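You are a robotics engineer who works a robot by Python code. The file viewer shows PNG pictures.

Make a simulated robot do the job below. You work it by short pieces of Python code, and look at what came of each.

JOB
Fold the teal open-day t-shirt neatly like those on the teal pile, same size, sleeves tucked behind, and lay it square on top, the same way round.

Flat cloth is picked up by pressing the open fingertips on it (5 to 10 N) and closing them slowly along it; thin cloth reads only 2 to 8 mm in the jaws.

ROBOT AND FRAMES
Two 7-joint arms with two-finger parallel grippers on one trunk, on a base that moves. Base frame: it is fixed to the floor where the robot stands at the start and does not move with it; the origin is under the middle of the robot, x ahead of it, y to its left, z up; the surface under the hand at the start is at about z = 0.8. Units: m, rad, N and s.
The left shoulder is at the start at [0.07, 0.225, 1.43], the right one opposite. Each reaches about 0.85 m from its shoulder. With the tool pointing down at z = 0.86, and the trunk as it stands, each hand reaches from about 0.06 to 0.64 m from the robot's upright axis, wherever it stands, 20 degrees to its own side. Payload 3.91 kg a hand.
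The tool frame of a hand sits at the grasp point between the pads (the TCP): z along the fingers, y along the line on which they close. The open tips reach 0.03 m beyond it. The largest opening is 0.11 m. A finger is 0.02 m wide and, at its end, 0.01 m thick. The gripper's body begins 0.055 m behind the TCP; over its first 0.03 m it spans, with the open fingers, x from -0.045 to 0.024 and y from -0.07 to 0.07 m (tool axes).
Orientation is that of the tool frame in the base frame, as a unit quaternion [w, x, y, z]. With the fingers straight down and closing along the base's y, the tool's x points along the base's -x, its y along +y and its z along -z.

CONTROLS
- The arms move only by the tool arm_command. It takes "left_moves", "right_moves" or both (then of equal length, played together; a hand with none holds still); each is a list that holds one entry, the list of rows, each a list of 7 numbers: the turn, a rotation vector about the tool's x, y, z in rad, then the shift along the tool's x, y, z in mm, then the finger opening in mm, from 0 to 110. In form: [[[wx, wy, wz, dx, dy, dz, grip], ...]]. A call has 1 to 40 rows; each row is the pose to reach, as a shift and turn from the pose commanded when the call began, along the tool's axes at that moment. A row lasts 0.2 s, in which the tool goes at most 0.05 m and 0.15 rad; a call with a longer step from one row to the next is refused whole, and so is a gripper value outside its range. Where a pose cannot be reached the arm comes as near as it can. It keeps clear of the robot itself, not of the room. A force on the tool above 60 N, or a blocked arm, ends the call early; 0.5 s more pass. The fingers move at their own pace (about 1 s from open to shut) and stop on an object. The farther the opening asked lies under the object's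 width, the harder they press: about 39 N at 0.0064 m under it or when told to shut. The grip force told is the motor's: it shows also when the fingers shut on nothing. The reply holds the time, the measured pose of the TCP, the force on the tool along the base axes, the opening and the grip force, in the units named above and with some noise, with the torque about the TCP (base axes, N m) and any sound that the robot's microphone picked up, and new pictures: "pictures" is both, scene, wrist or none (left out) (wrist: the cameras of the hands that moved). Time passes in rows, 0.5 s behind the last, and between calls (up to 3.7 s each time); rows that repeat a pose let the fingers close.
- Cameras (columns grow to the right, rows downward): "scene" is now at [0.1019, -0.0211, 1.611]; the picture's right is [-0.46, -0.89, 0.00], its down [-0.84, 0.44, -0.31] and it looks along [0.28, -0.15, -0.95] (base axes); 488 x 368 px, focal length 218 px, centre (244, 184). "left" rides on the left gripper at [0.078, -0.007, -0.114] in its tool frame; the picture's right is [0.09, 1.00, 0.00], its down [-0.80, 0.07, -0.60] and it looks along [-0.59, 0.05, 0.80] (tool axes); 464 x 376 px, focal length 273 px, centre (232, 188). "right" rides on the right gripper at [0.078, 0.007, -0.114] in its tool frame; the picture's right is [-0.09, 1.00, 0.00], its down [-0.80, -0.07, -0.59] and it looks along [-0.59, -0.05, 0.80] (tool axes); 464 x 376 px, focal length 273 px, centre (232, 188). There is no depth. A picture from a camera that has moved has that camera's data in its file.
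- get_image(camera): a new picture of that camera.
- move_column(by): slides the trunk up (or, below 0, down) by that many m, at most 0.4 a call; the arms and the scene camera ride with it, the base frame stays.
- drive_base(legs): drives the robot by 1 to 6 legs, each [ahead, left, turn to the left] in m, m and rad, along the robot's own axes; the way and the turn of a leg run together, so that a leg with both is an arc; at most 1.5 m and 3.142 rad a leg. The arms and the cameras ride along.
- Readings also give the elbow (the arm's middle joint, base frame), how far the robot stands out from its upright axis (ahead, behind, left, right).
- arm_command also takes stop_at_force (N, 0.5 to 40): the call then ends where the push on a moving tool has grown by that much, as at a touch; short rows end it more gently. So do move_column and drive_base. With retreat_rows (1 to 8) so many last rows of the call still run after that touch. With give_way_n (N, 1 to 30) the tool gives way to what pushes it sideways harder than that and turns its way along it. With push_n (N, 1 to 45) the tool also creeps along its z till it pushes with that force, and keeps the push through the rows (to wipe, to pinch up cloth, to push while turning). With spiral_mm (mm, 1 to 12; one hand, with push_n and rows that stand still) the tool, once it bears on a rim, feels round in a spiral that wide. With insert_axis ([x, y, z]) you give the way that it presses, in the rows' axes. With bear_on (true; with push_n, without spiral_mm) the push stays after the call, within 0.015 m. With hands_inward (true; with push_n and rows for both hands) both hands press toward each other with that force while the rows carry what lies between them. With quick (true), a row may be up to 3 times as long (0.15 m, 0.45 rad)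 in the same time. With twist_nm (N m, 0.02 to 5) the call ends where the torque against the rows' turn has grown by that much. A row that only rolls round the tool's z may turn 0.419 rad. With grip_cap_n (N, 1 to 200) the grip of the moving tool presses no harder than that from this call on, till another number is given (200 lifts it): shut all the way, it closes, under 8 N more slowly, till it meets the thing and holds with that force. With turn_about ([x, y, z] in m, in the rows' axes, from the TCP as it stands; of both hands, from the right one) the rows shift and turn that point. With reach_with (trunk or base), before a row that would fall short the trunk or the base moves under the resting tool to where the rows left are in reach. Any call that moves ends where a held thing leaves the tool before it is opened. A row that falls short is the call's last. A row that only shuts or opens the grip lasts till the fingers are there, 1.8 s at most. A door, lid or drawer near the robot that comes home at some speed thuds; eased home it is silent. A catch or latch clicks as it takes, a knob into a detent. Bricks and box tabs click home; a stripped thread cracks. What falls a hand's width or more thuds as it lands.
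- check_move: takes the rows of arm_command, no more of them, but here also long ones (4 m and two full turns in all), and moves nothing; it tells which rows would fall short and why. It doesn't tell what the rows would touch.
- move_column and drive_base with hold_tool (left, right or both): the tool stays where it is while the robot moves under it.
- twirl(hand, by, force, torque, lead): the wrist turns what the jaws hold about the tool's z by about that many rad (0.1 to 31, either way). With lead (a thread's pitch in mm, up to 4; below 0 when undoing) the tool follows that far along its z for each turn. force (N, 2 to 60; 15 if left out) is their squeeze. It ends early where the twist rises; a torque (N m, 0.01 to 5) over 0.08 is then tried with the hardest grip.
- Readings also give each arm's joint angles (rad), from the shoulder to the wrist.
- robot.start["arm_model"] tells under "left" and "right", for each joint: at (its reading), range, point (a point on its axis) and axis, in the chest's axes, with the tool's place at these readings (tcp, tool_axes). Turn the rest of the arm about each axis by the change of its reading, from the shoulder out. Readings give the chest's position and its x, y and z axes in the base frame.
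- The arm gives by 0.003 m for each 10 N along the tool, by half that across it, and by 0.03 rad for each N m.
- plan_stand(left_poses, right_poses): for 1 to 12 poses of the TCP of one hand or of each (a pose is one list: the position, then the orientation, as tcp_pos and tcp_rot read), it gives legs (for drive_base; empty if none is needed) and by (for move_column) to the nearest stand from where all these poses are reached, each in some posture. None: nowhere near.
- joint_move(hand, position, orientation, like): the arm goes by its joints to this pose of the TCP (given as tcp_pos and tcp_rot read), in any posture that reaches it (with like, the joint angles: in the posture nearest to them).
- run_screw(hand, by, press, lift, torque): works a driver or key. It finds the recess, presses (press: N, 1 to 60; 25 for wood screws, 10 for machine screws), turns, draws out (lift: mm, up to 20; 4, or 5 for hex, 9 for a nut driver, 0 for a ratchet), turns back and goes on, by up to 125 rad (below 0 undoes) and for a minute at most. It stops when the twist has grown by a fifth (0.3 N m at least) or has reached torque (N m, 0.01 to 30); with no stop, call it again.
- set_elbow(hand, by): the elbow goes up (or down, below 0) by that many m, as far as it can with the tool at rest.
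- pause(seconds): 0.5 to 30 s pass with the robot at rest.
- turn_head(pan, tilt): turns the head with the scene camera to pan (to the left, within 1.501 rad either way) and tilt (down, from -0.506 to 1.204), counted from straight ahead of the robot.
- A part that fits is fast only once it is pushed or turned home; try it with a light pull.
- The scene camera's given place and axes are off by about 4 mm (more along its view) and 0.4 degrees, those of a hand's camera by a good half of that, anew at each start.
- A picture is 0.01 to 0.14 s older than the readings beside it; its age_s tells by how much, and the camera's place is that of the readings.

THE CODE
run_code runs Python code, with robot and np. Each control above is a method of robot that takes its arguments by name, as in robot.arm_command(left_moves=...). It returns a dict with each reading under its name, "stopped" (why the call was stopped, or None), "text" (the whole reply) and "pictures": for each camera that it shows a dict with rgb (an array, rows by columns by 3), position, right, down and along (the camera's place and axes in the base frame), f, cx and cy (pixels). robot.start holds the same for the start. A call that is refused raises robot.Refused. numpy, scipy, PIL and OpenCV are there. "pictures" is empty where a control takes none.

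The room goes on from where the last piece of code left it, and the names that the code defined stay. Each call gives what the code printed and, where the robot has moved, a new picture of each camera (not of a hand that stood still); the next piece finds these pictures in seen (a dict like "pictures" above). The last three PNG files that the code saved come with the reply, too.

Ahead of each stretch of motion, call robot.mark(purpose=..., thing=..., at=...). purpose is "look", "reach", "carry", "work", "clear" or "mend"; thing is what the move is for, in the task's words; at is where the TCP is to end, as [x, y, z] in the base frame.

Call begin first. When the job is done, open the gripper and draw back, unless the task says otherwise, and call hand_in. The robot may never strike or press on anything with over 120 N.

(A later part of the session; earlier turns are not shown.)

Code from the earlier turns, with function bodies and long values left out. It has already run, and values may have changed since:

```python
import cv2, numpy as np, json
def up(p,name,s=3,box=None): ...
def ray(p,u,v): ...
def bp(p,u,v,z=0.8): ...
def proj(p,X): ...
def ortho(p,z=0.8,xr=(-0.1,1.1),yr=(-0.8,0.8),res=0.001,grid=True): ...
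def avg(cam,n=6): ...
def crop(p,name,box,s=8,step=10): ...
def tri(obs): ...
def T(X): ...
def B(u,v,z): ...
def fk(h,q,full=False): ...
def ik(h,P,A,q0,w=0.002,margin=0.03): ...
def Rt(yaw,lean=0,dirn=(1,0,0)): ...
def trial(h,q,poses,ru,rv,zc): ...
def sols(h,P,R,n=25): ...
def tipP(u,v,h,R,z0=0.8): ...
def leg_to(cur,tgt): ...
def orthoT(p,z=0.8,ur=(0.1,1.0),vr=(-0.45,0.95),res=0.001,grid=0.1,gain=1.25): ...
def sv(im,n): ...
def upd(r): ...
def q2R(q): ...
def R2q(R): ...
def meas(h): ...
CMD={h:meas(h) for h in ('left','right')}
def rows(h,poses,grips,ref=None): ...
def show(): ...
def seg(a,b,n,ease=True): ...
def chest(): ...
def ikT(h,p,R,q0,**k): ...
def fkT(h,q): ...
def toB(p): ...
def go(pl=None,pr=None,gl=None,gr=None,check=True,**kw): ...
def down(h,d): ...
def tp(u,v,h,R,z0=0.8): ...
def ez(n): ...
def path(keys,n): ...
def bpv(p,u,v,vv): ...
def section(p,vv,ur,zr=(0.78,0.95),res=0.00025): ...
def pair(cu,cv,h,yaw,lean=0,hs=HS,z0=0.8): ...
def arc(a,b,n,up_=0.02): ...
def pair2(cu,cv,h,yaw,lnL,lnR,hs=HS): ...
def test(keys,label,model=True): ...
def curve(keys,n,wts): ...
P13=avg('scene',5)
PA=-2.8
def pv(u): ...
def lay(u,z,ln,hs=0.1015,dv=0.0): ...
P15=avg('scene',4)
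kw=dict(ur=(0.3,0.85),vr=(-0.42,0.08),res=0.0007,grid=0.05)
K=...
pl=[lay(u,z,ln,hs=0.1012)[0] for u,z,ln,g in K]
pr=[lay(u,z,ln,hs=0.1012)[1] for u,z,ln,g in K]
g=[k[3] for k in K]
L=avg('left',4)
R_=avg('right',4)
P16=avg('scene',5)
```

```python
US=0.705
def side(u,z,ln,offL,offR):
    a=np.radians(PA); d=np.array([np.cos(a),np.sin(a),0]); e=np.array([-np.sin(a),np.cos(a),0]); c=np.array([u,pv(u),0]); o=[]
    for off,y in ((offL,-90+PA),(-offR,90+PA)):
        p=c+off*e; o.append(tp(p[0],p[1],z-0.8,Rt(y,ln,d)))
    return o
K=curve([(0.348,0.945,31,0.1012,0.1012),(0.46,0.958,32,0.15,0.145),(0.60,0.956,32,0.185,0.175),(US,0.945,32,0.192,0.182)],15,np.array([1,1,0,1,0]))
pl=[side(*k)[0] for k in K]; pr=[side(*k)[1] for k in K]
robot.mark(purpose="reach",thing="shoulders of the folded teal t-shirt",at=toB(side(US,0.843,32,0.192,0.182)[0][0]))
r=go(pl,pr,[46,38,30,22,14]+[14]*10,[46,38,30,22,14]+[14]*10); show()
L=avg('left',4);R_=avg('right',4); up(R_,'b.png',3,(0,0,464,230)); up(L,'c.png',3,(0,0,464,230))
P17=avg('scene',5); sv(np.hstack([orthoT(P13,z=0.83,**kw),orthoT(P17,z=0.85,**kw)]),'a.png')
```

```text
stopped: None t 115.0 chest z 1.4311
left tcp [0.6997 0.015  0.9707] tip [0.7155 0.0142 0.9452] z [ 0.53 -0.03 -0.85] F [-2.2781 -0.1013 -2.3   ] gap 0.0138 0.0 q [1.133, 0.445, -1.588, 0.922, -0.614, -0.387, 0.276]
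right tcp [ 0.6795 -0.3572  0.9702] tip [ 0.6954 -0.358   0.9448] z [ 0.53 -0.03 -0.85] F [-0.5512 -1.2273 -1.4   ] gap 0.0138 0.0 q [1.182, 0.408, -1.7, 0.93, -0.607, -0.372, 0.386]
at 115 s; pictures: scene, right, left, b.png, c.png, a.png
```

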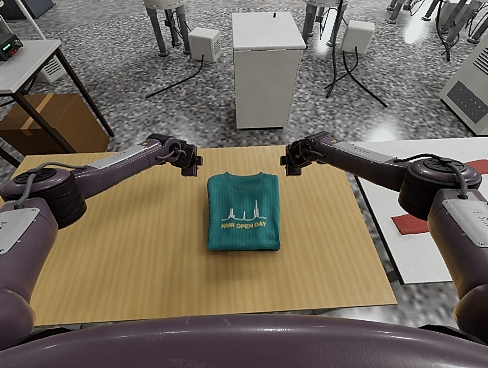

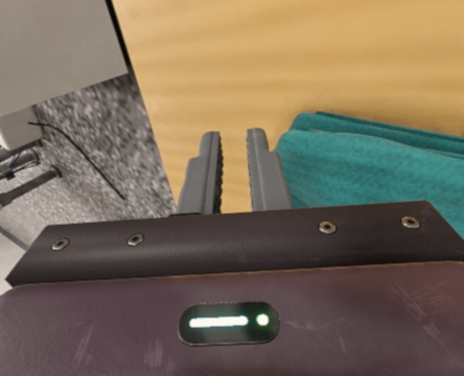

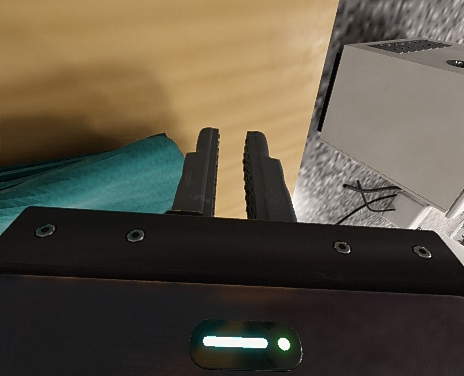

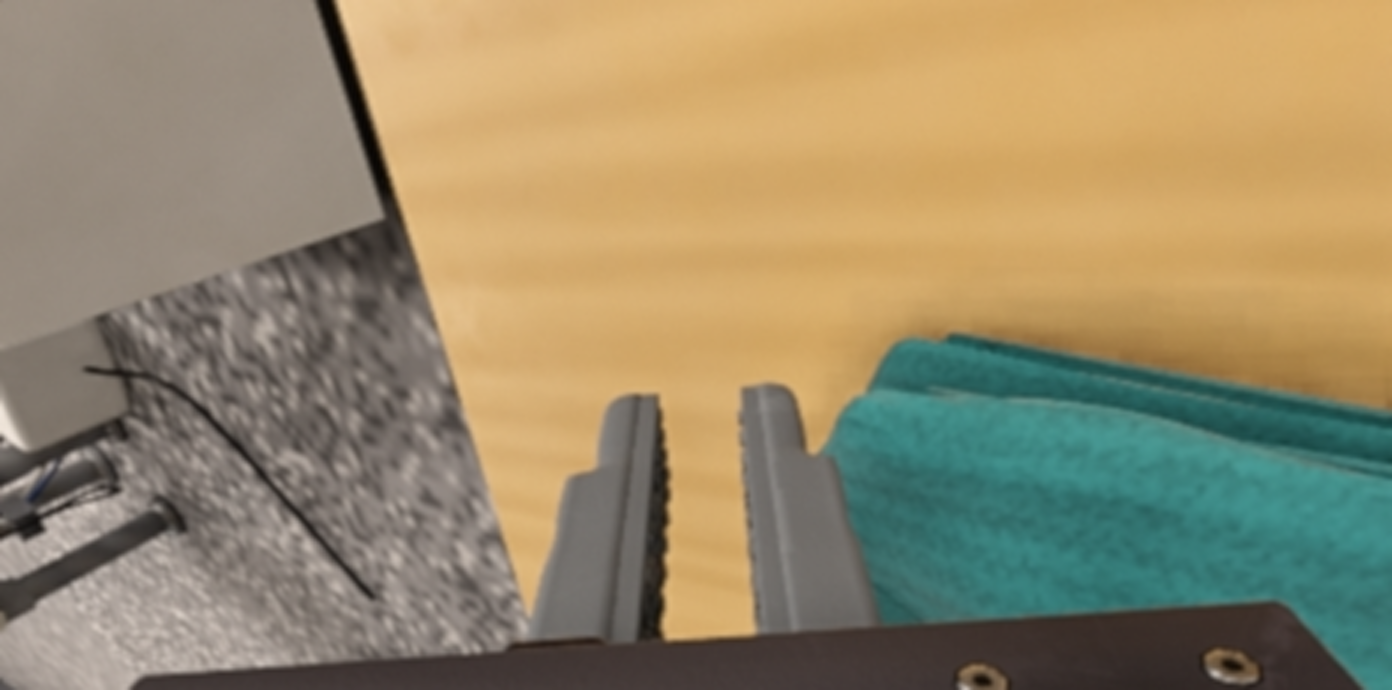

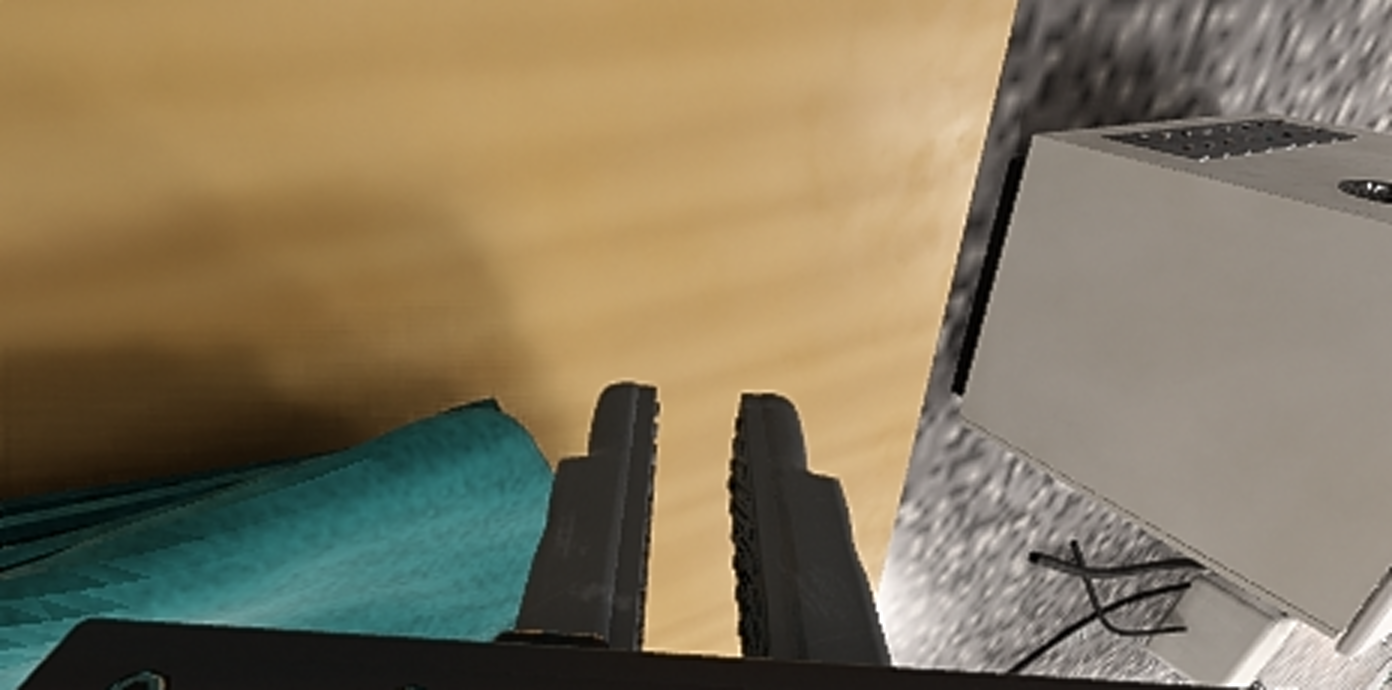

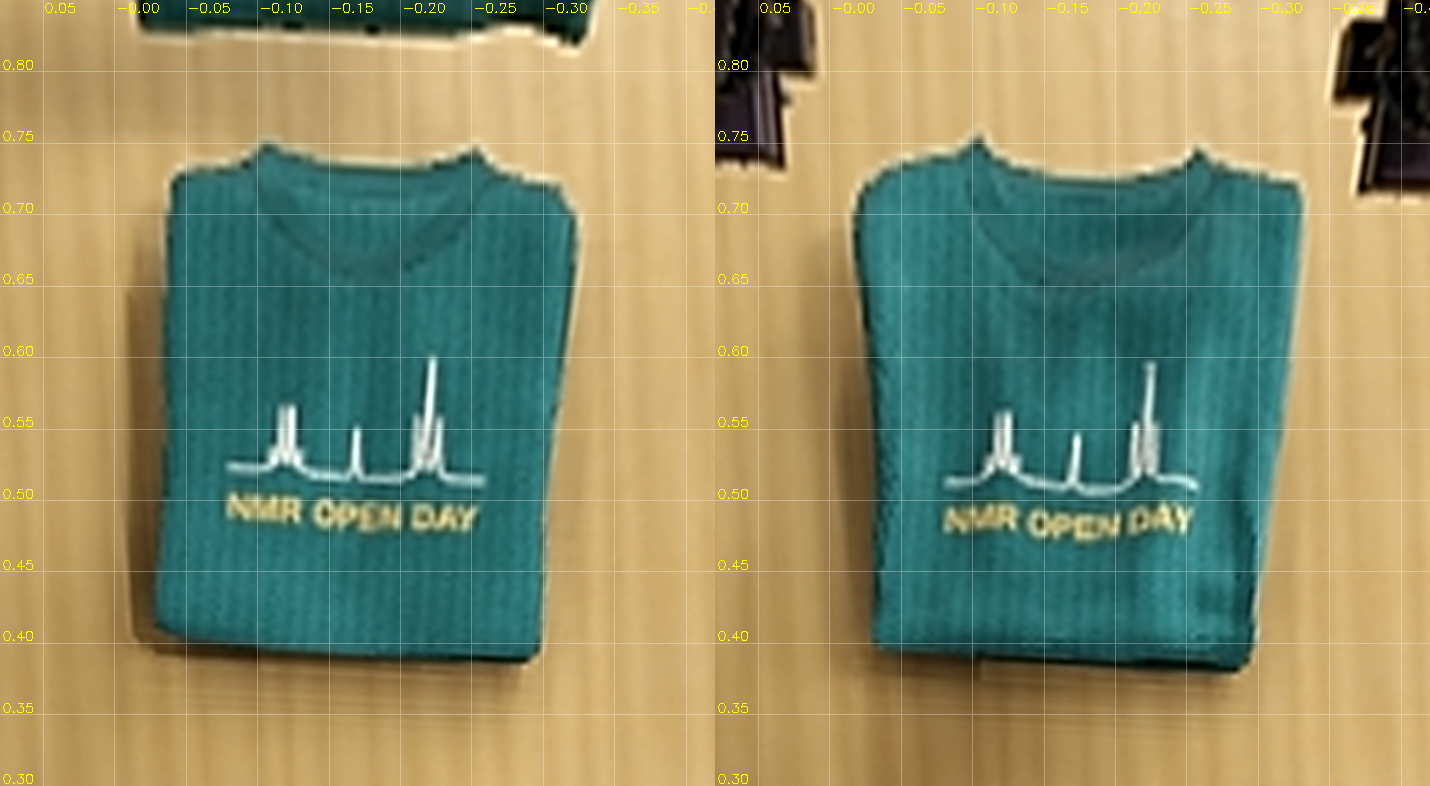

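```python
L17,R17=L,R_
robot.mark(purpose="reach",thing="shoulders of the folded teal t-shirt",at=toB(side(US,0.843,32,0.192,0.182)[0][0]))
r=upd(robot.move_column(by=-0.102)); show()
for h in CMD: CMD[h]=meas(h)
L=avg('left',4);R_=avg('right',4); up(R_,'b.png',3,(0,0,464,230)); up(L,'c.png',3,(0,0,464,230))
```

```text
stopped: None t 116.8 chest z 1.3279
left tcp [0.6993 0.0151 0.8694] tip [0.7151 0.0142 0.844 ] z [ 0.53 -0.03 -0.85] F [-0.3984 -1.7033 -1.    ] gap 0.0138 0.0 q [1.15, 0.445, -1.62, 0.929, -0.614, -0.377, 0.304]
right tcp [ 0.6801 -0.3572  0.8694] tip [ 0.6961 -0.358   0.844 ] z [ 0.53 -0.03 -0.85] F [ 0.6324 -0.007  -1.3   ] gap 0.0138 0.0 q [1.203, 0.403, -1.733, 0.929, -0.607, -0.358, 0.414]
at 117 s; pictures: scene, right, left, b.png, c.png
```

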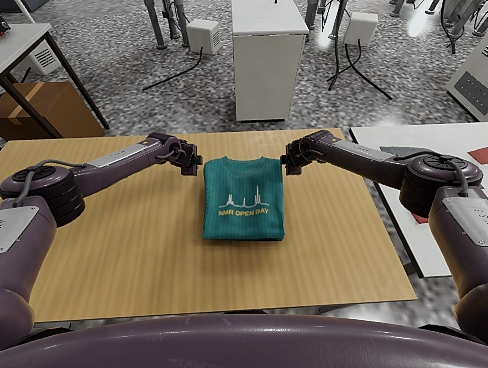

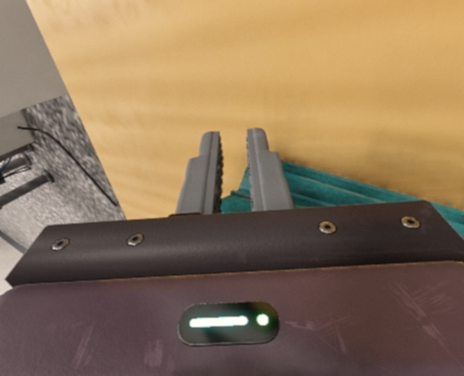

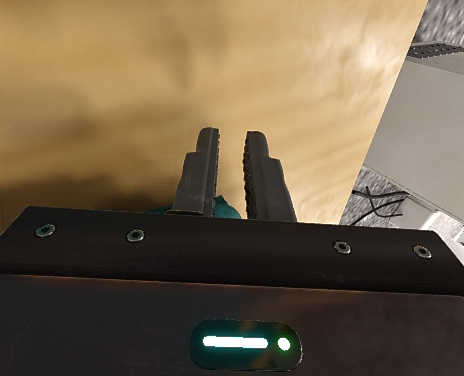

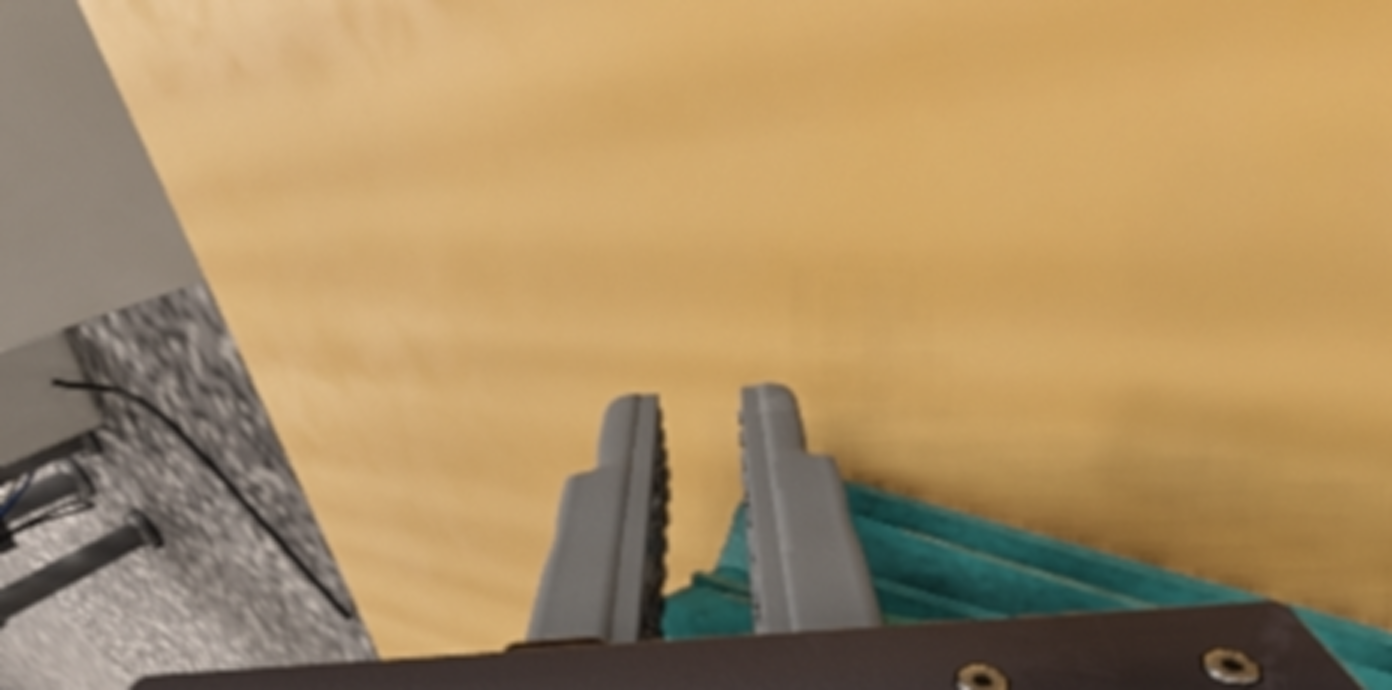

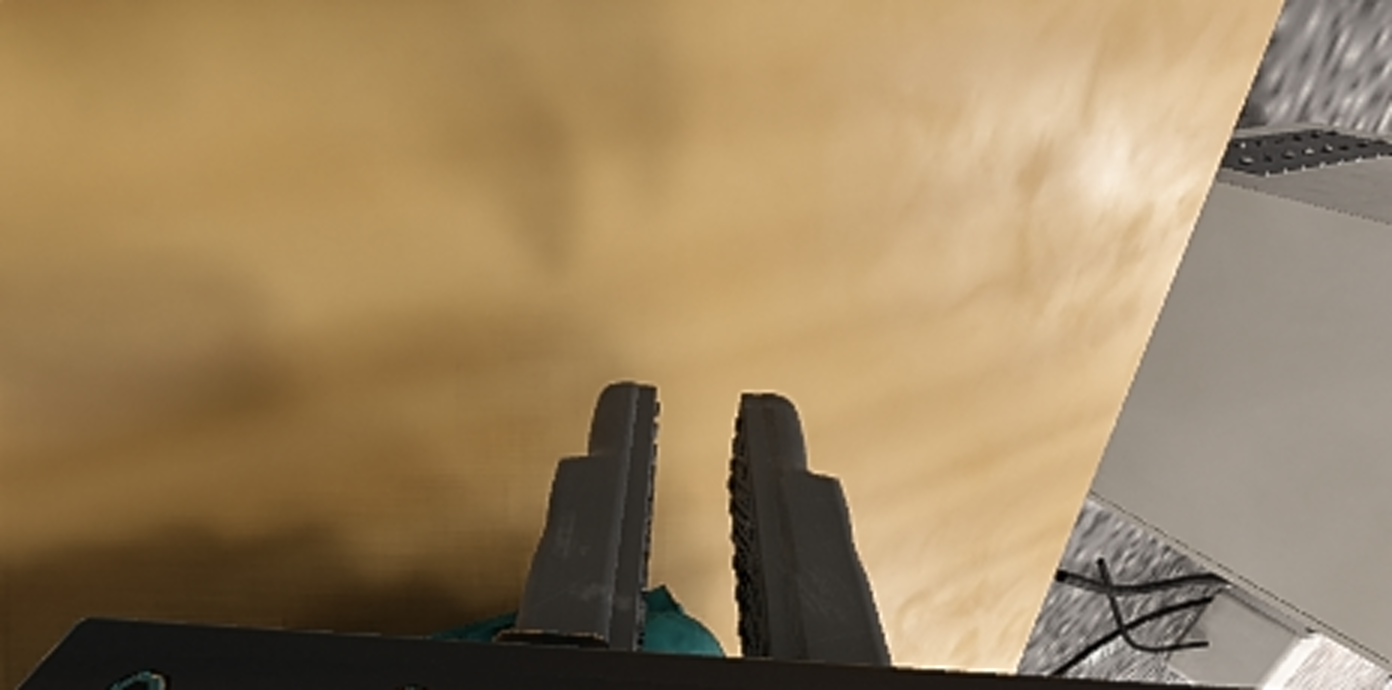

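```python
X,e=tri([(L17,495/3-.33,399/3-.33),(L,663/3-.33,586/3-.33)]); hc=T(X); print('hem corner L',hc,e)
X,e=tri([(R17,868/3-.33,393/3-.33),(R_,697/3-.33,573/3-.33)]); print('corner R',T(X),e)
P18=avg('scene',4)
zt=float(np.clip(hc[2]+0.004,0.835,0.844)); print(zt)
offs=[(0.186,0.177),(0.178,0.170),(0.171,0.165),(0.164,0.161),(0.158,0.158),(0.152,0.156),(0.147,0.155),(0.145,0.155)]
zs=np.r_[np.linspace(0.844,zt,3)[1:],[zt]*6]
pl=[side(US-0.003,z,32,*o)[0] for o,z in zip(offs,zs)]; pr=[side(US-0.003,z,32,*o)[1] for o,z in zip(offs,zs)]
robot.mark(purpose="work",thing="square the shoulders of the teal t-shirt with the pile",at=toB(pl[-1][0]))
r=go(pl,pr,14,14,stop_at_force=8); show()
P19=avg('scene',4); sv(np.hstack([orthoT(P18,z=0.85,**kw),orthoT(P19,z=0.85,**kw)]),'a.png')
L=avg('left',4);R_=avg('right',4); up(R_,'b.png',3,(100,80,464,230)); up(L,'c.png',3,(0,80,364,230))
```

```text
hem corner L [ 0.7092 -0.0195  0.842 ] [0.0002, 0.0002]
corner R [ 0.7036 -0.3235  0.8406] [0.0002, 0.0002]
0.844
stopped: None t 120.0 chest z 1.3279
left tcp [ 0.6935 -0.0316  0.8686] tip [ 0.7095 -0.0323  0.8433] z [ 0.53 -0.02 -0.84] F [ 1.3199  2.1042 -0.1   ] gap 0.0138 0.0 q [1.138, 0.36, -1.6, 0.918, -0.63, -0.457, 0.344]
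right tcp [ 0.678  -0.3322  0.8687] tip [ 0.694  -0.3331  0.8433] z [ 0.53 -0.03 -0.85] F [ 0.8359 -1.6221 -0.3   ] gap 0.0138 0.0 q [1.194, 0.363, -1.719, 0.929, -0.623, -0.394, 0.433]
at 120 s; pictures: scene, right, left, a.png, b.png, c.png
```

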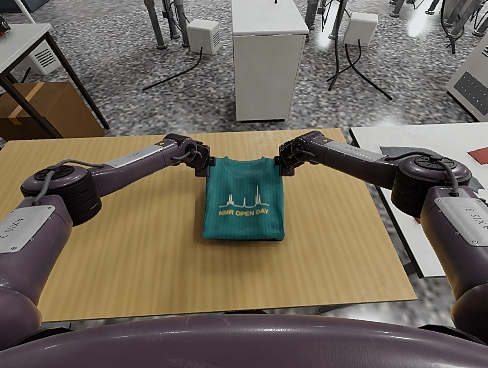

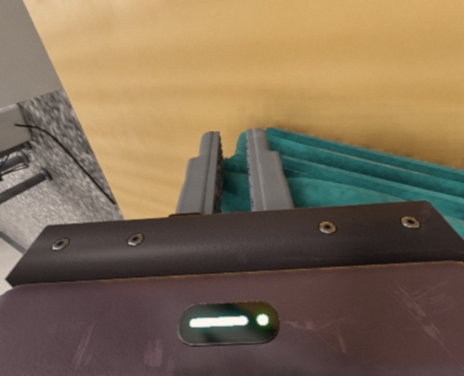

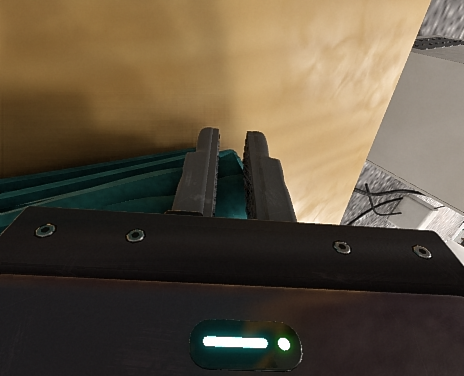

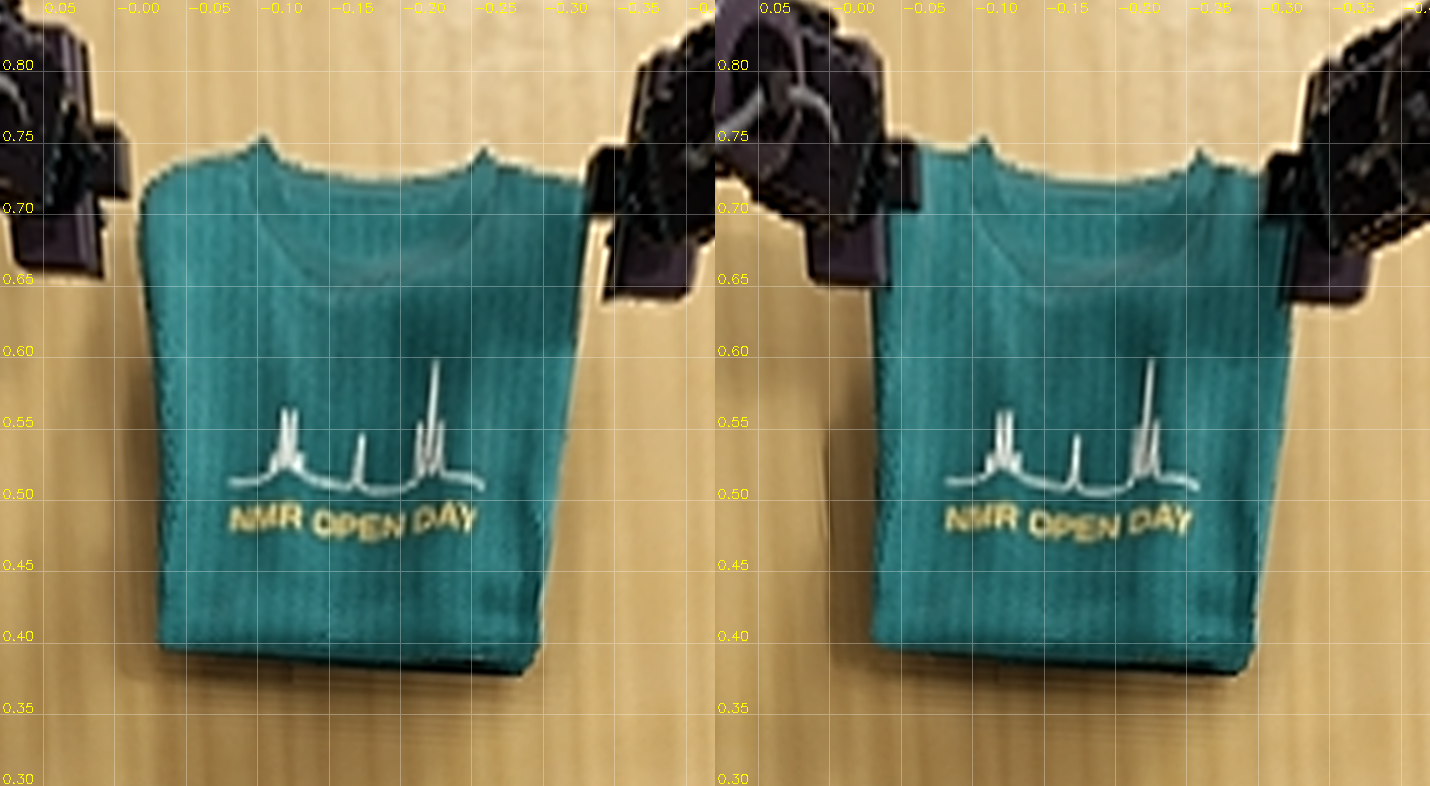

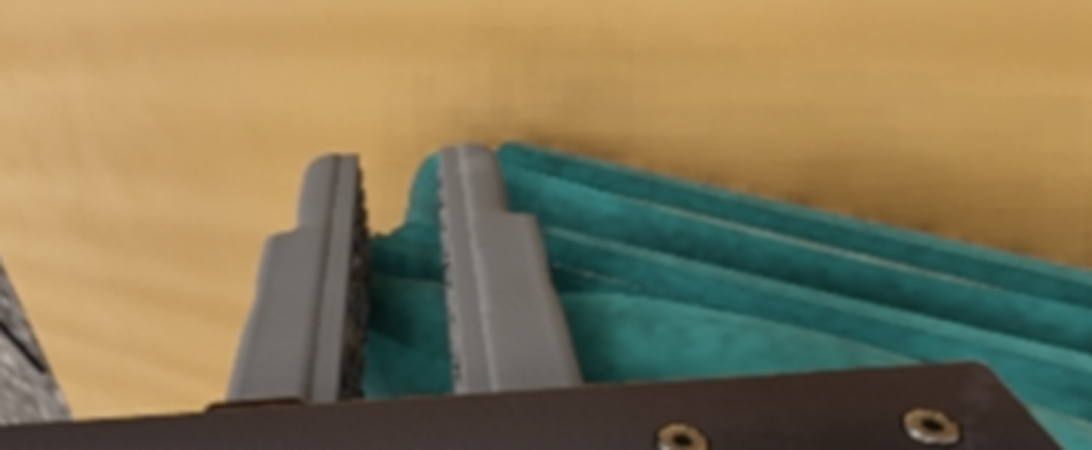

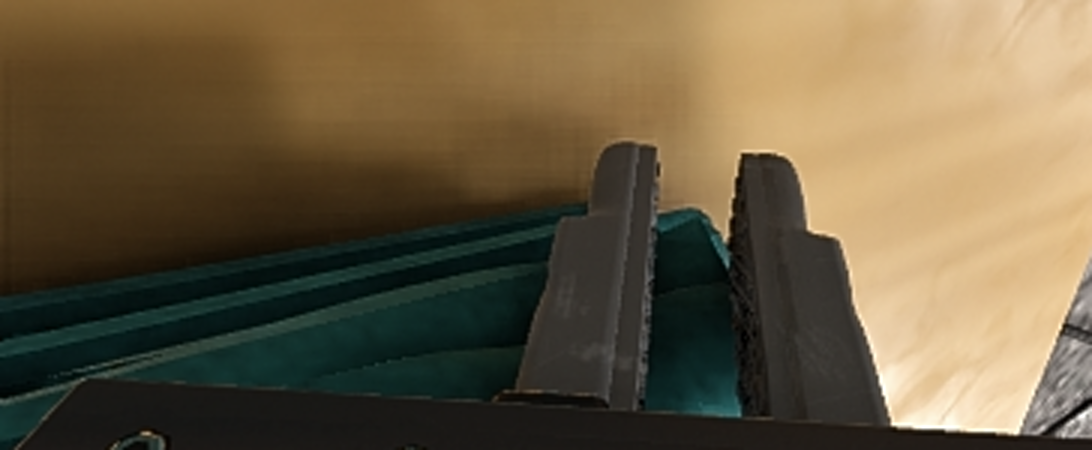

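```python
K=[(0.844,0.150,0.159),(0.845,0.160,0.167),(0.848,0.174,0.178),(0.856,0.188,0.190),(0.868,0.200,0.200)]
pl=[side(US-0.003,z,32,a,b)[0] for z,a,b in K]; pr=[side(US-0.003,z,32,a,b)[1] for z,a,b in K]
robot.mark(purpose="clear",thing="teal t-shirt on the teal pile",at=toB(pl[-1][0]))
r=go(pl,pr,14,14); show()
P20=avg('scene',6); sv(np.hstack([orthoT(P18,z=0.85,**kw),orthoT(P20,z=0.85,**kw)]),'a.png')
crop(P18,'b.png',(185,145,300,250),8); crop(P20,'c.png',(185,145,300,250),8)
```

```text
stopped: None t 121.7 chest z 1.3279
left tcp [0.696  0.0227 0.8923] tip [0.712  0.022  0.8669] z [ 0.53 -0.02 -0.85] F [-0.1739 -1.4212 -2.1   ] gap 0.0138 0.1 q [1.168, 0.515, -1.576, 1.035, -0.661, -0.421, 0.316]
right tcp [ 0.6761 -0.3777  0.892 ] tip [ 0.692  -0.3785  0.8666] z [ 0.53 -0.03 -0.85] F [ 0.8193 -0.2621 -1.    ] gap 0.0138 0.1 q [1.232, 0.497, -1.702, 1.035, -0.649, -0.372, 0.408]
at 122 s; pictures: scene, right, left, a.png, b.png, c.png
```

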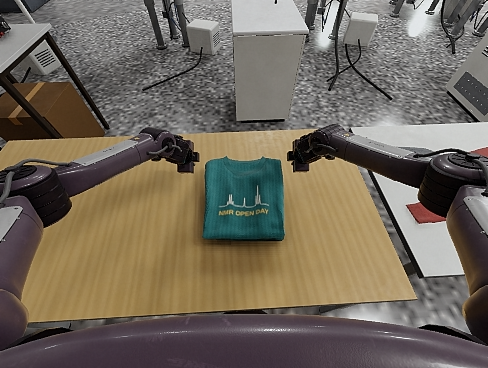

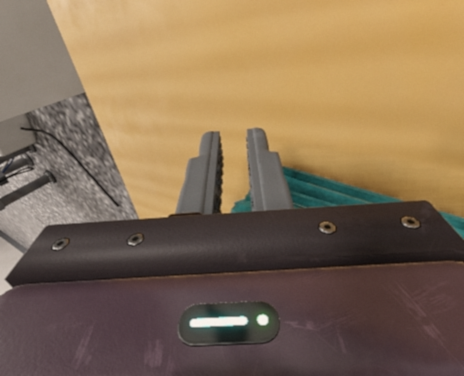

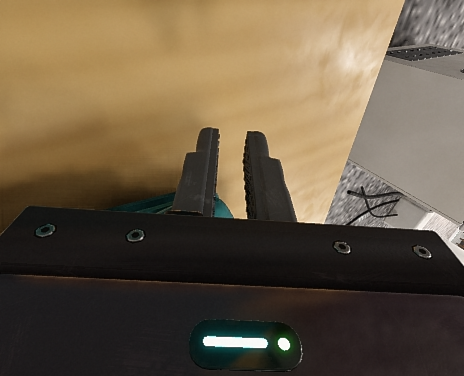

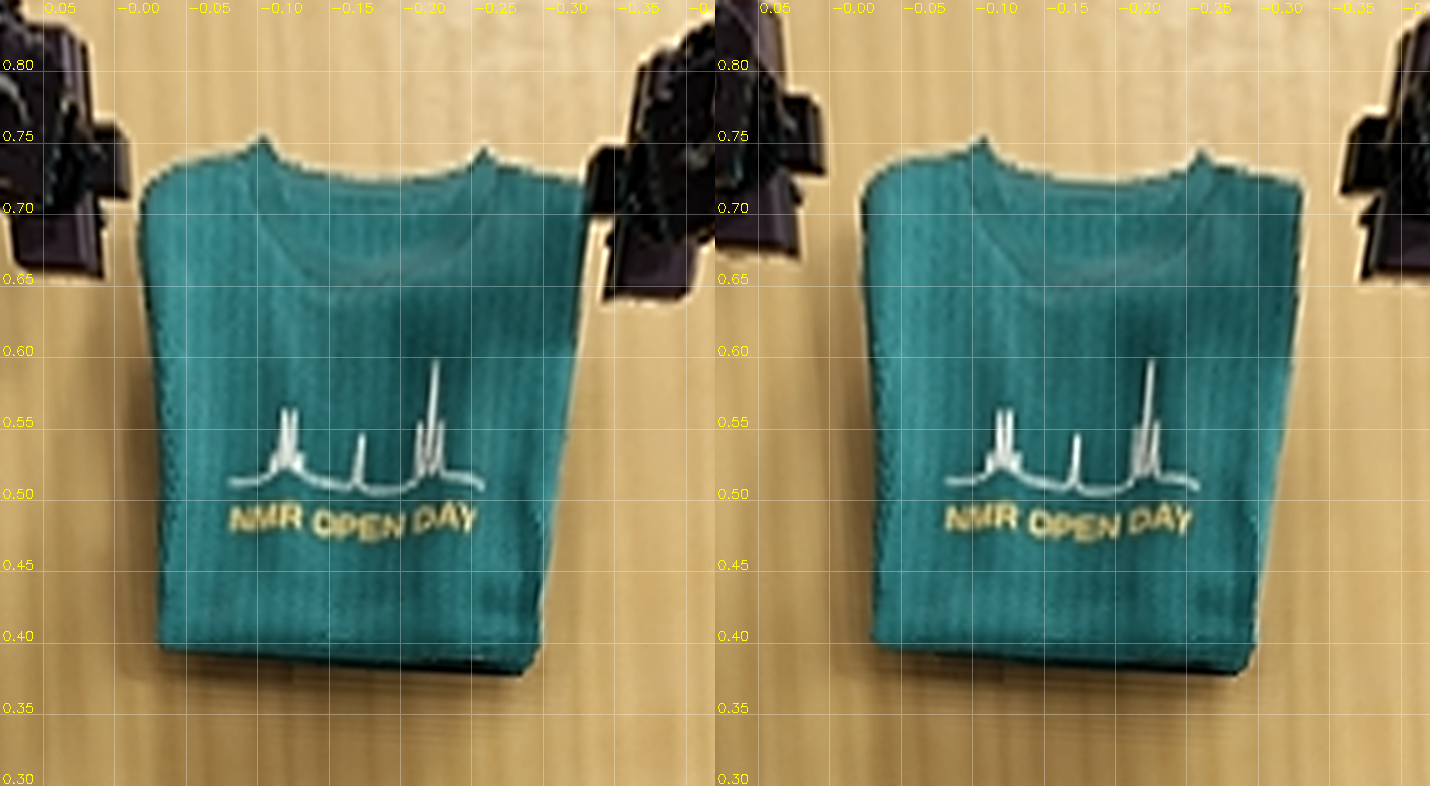

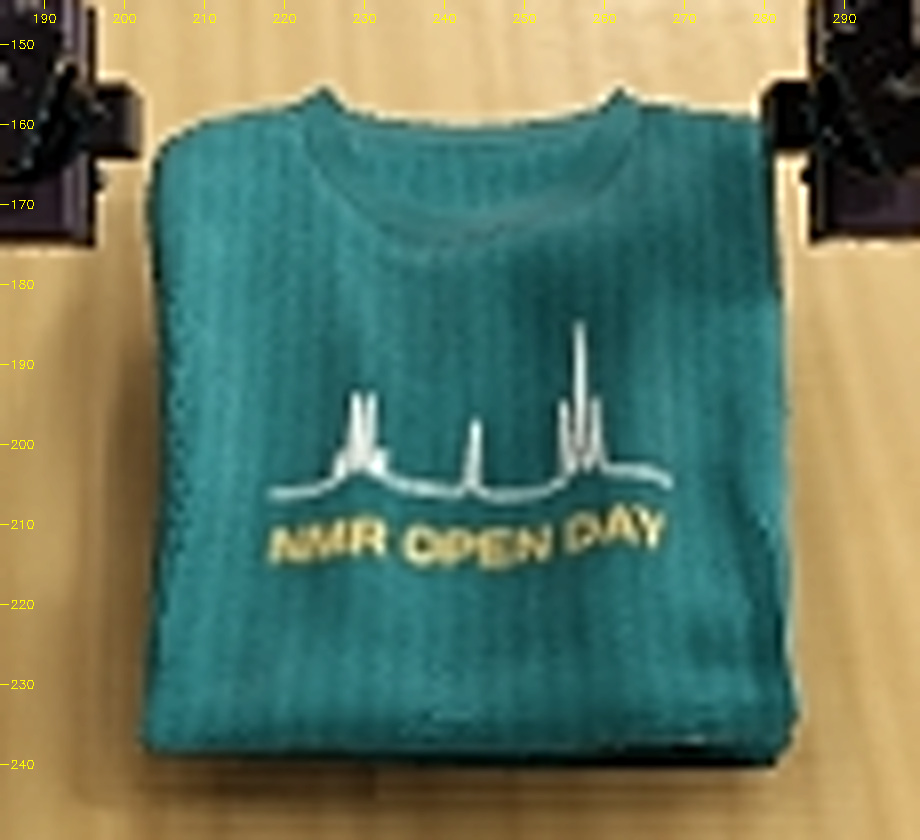

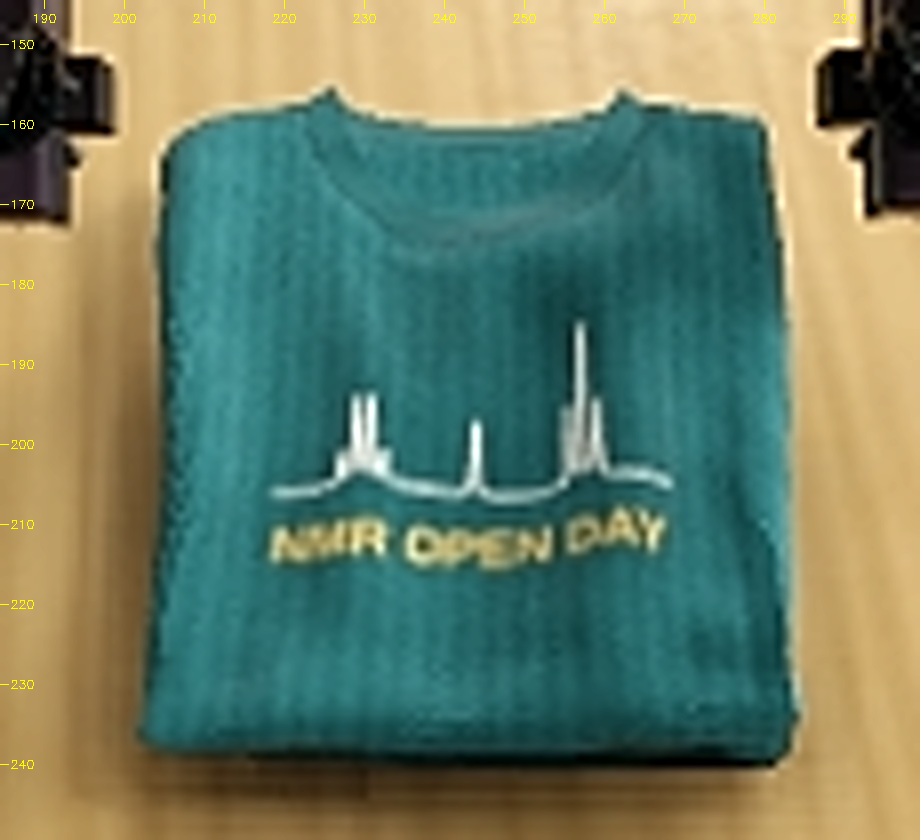

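```python
K=[(0.856,0.188,0.188),(0.847,0.175,0.175),(0.844,0.163,0.166),(0.844,0.152,0.159),(0.844,0.143,0.154),(0.844,0.136,0.150),(0.844,0.130,0.147),(0.844,0.126,0.145)]
pl=[side(US-0.008,z,32,a,b)[0] for z,a,b in K]; pr=[side(US-0.004,z,32,a,b)[1] for z,a,b in K]
robot.mark(purpose="work",thing="square the shoulders of the teal t-shirt with the pile",at=toB(pl[-1][0]))
r=go(pl,pr,14,14,stop_at_force=8); show()
P21=avg('scene',3)
K=[(0.844,0.133,0.150),(0.845,0.146,0.160),(0.847,0.162,0.173),(0.853,0.181,0.187),(0.868,0.200,0.200),(0.892,0.215,0.212)]
pl=[side(US-0.008,z,32,a,b)[0] for z,a,b in K]; pr=[side(US-0.004,z,32,a,b)[1] for z,a,b in K]
robot.mark(purpose="clear",thing="teal t-shirt on the teal pile",at=toB(pl[-1][0]))
r=go(pl,pr,14,14); show()
P22=avg('scene',6); sv(np.hstack([orthoT(P21,z=0.85,**kw),orthoT(P22,z=0.85,**kw)]),'a.png')
crop(P22,'c.png',(185,145,300,250),8)
```

```text
stopped: stopped in row 8 (left hand): the force on the tool changed by as much as was asked; the commanded pose now lies on the row's line, as far along as the tool got t 125.5 chest z 1.328
left tcp [ 0.6885 -0.035   0.8681] tip [ 0.7045 -0.0355  0.8428] z [ 0.54 -0.02 -0.84] F [-0.884   0.1363 -1.8   ] gap 0.0138 0.0 q [1.136, 0.365, -1.604, 0.942, -0.634, -0.478, 0.356]
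right tcp [ 0.677  -0.333   0.8684] tip [ 0.6929 -0.3339  0.843 ] z [ 0.53 -0.03 -0.85] F [ 2.0902 -2.5848 -0.9   ] gap 0.0138 0.1 q [1.183, 0.365, -1.693, 0.93, -0.632, -0.41, 0.414]
stopped: None t 127.3 chest z 1.328
left tcp [0.6912 0.0391 0.9174] tip [0.707  0.038  0.8919] z [ 0.53 -0.04 -0.85] F [ 1.3355 -2.1969 -1.3   ] gap 0.0138 0.1 q [1.194, 0.593, -1.546, 1.121, -0.721, -0.415, 0.325]
right tcp [ 0.6746 -0.388   0.917 ] tip [ 0.6905 -0.3888  0.8916] z [ 0.53 -0.02 -0.85] F [ 1.4177 -0.4901 -2.6   ] gap 0.0138 0.1 q [1.25, 0.553, -1.646, 1.098, -0.707, -0.386, 0.396]
at 127 s; pictures: scene, right, left, a.png, c.png
```

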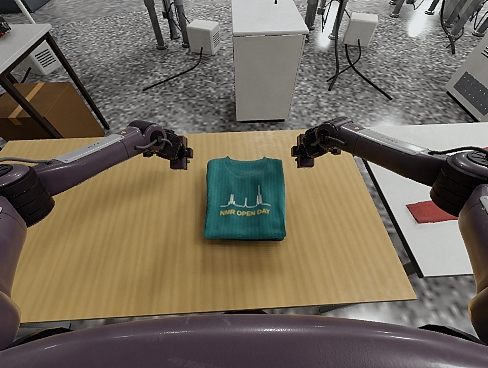

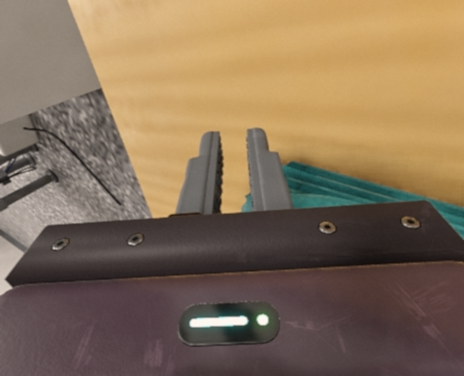

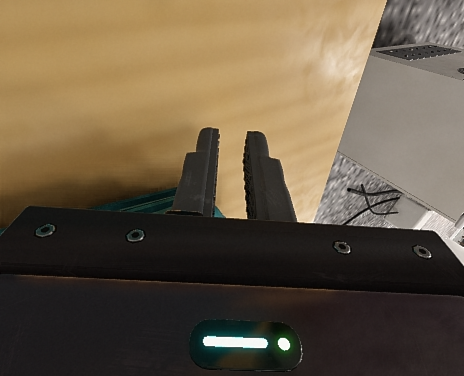

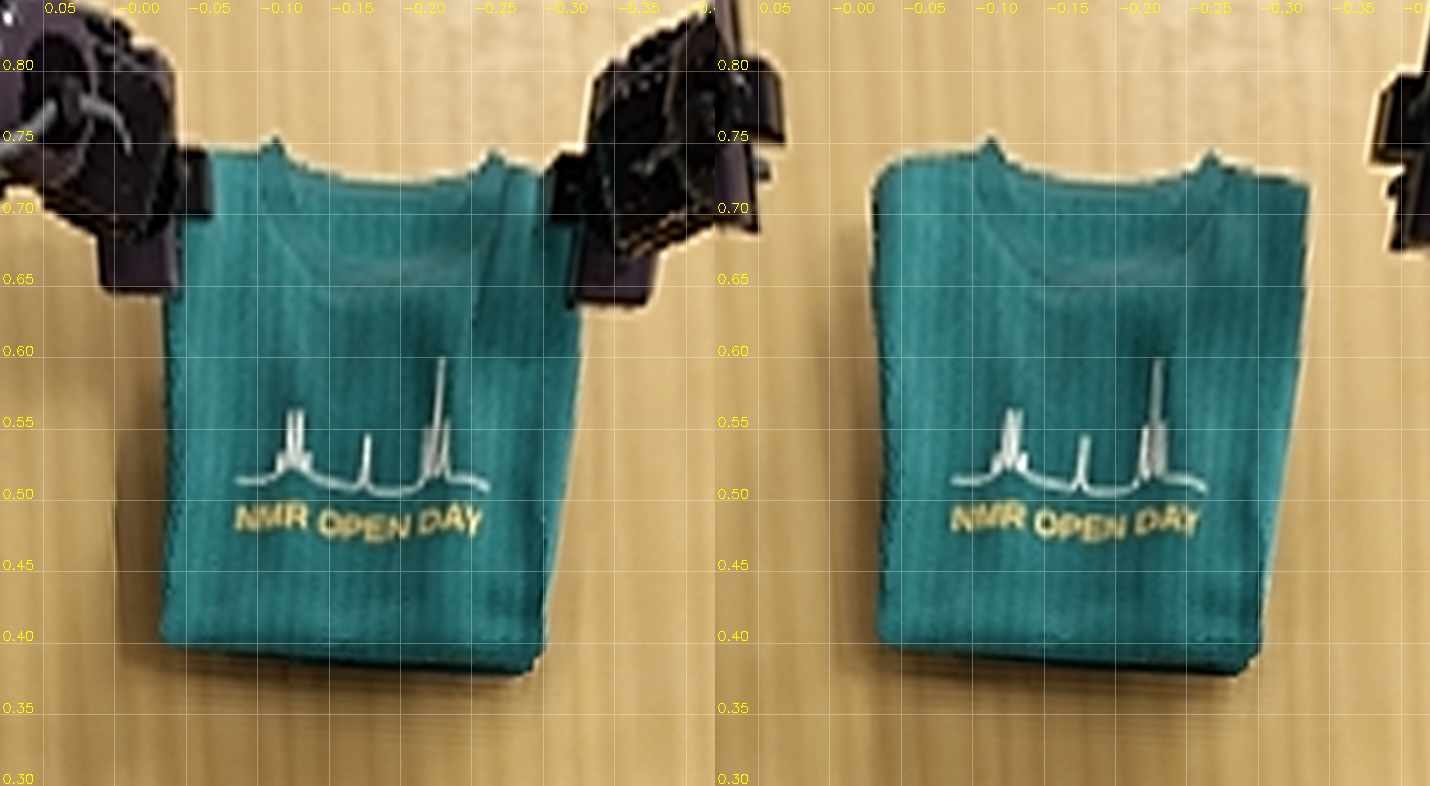

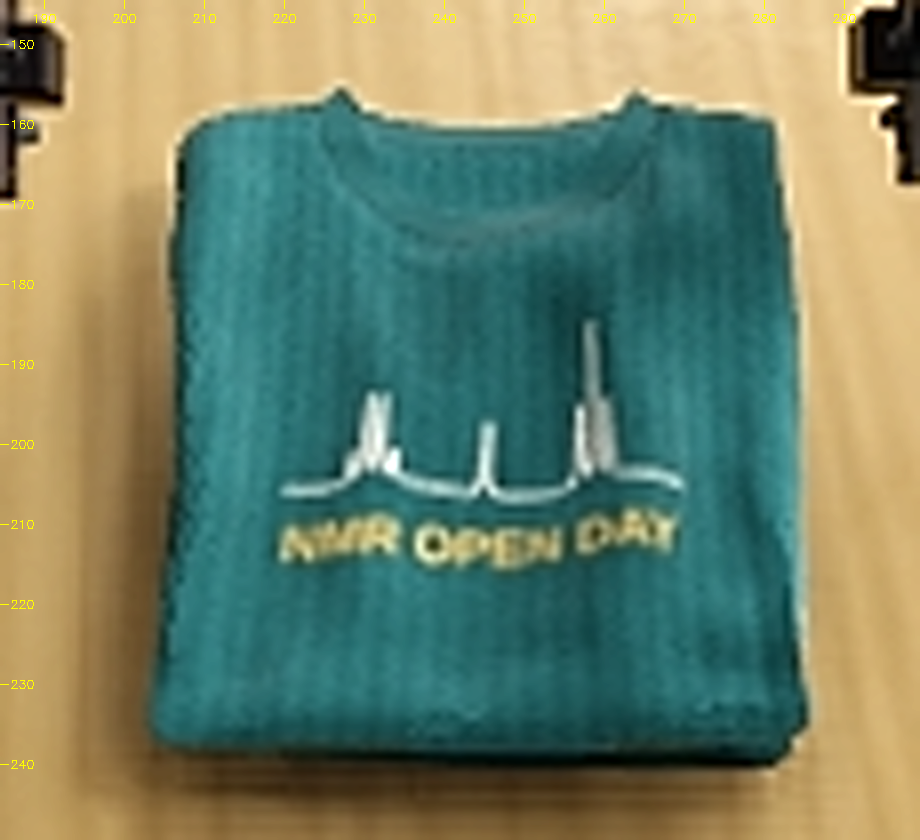

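```python
K=curve([(0.70,0.892,32,0.215,0.212),(0.66,0.95,30,0.22,0.22),(0.56,1.0,26,0.215,0.215),(0.48,1.02,22,0.21,0.21)],12,np.array([1,1,0,1,0]))
pl=[side(*k)[0] for k in K]; pr=[side(*k)[1] for k in K]; g=list(np.minimum(110,np.linspace(24,140,12)))
robot.mark(purpose="clear",thing="teal t-shirt on the teal pile",at=toB(pl[-1][0]))
r=go(pl,pr,g,g); show()
L=avg('left',4);R_=avg('right',4); up(R_,'b.png',3,(0,0,464,230)); up(L,'c.png',3,(0,0,464,230))
P23=avg('scene',6); sv(np.hstack([orthoT(P13,z=0.83,**kw),orthoT(P23,z=0.855,**kw)]),'a.png')
```

```text
stopped: None t 130.7 chest z 1.3279
left tcp [0.4797 0.0459 1.0495] tip [0.4908 0.0451 1.0216] z [ 0.37 -0.03 -0.93] F [ 0.   0.  -1.4] gap 0.1081 0.0 q [1.482, 1.031, -1.566, 2.094, -1.323, -0.401, 1.009]
right tcp [ 0.4583 -0.3761  1.0479] tip [ 0.4695 -0.3765  1.02  ] z [ 0.37 -0.01 -0.93] F [ 1.1451 -2.258   0.6   ] gap 0.1079 0.2 q [1.499, 1.005, -1.59, 2.093, -1.323, -0.407, 1.042]
at 131 s; pictures: scene, right, left, b.png, c.png, a.png
```

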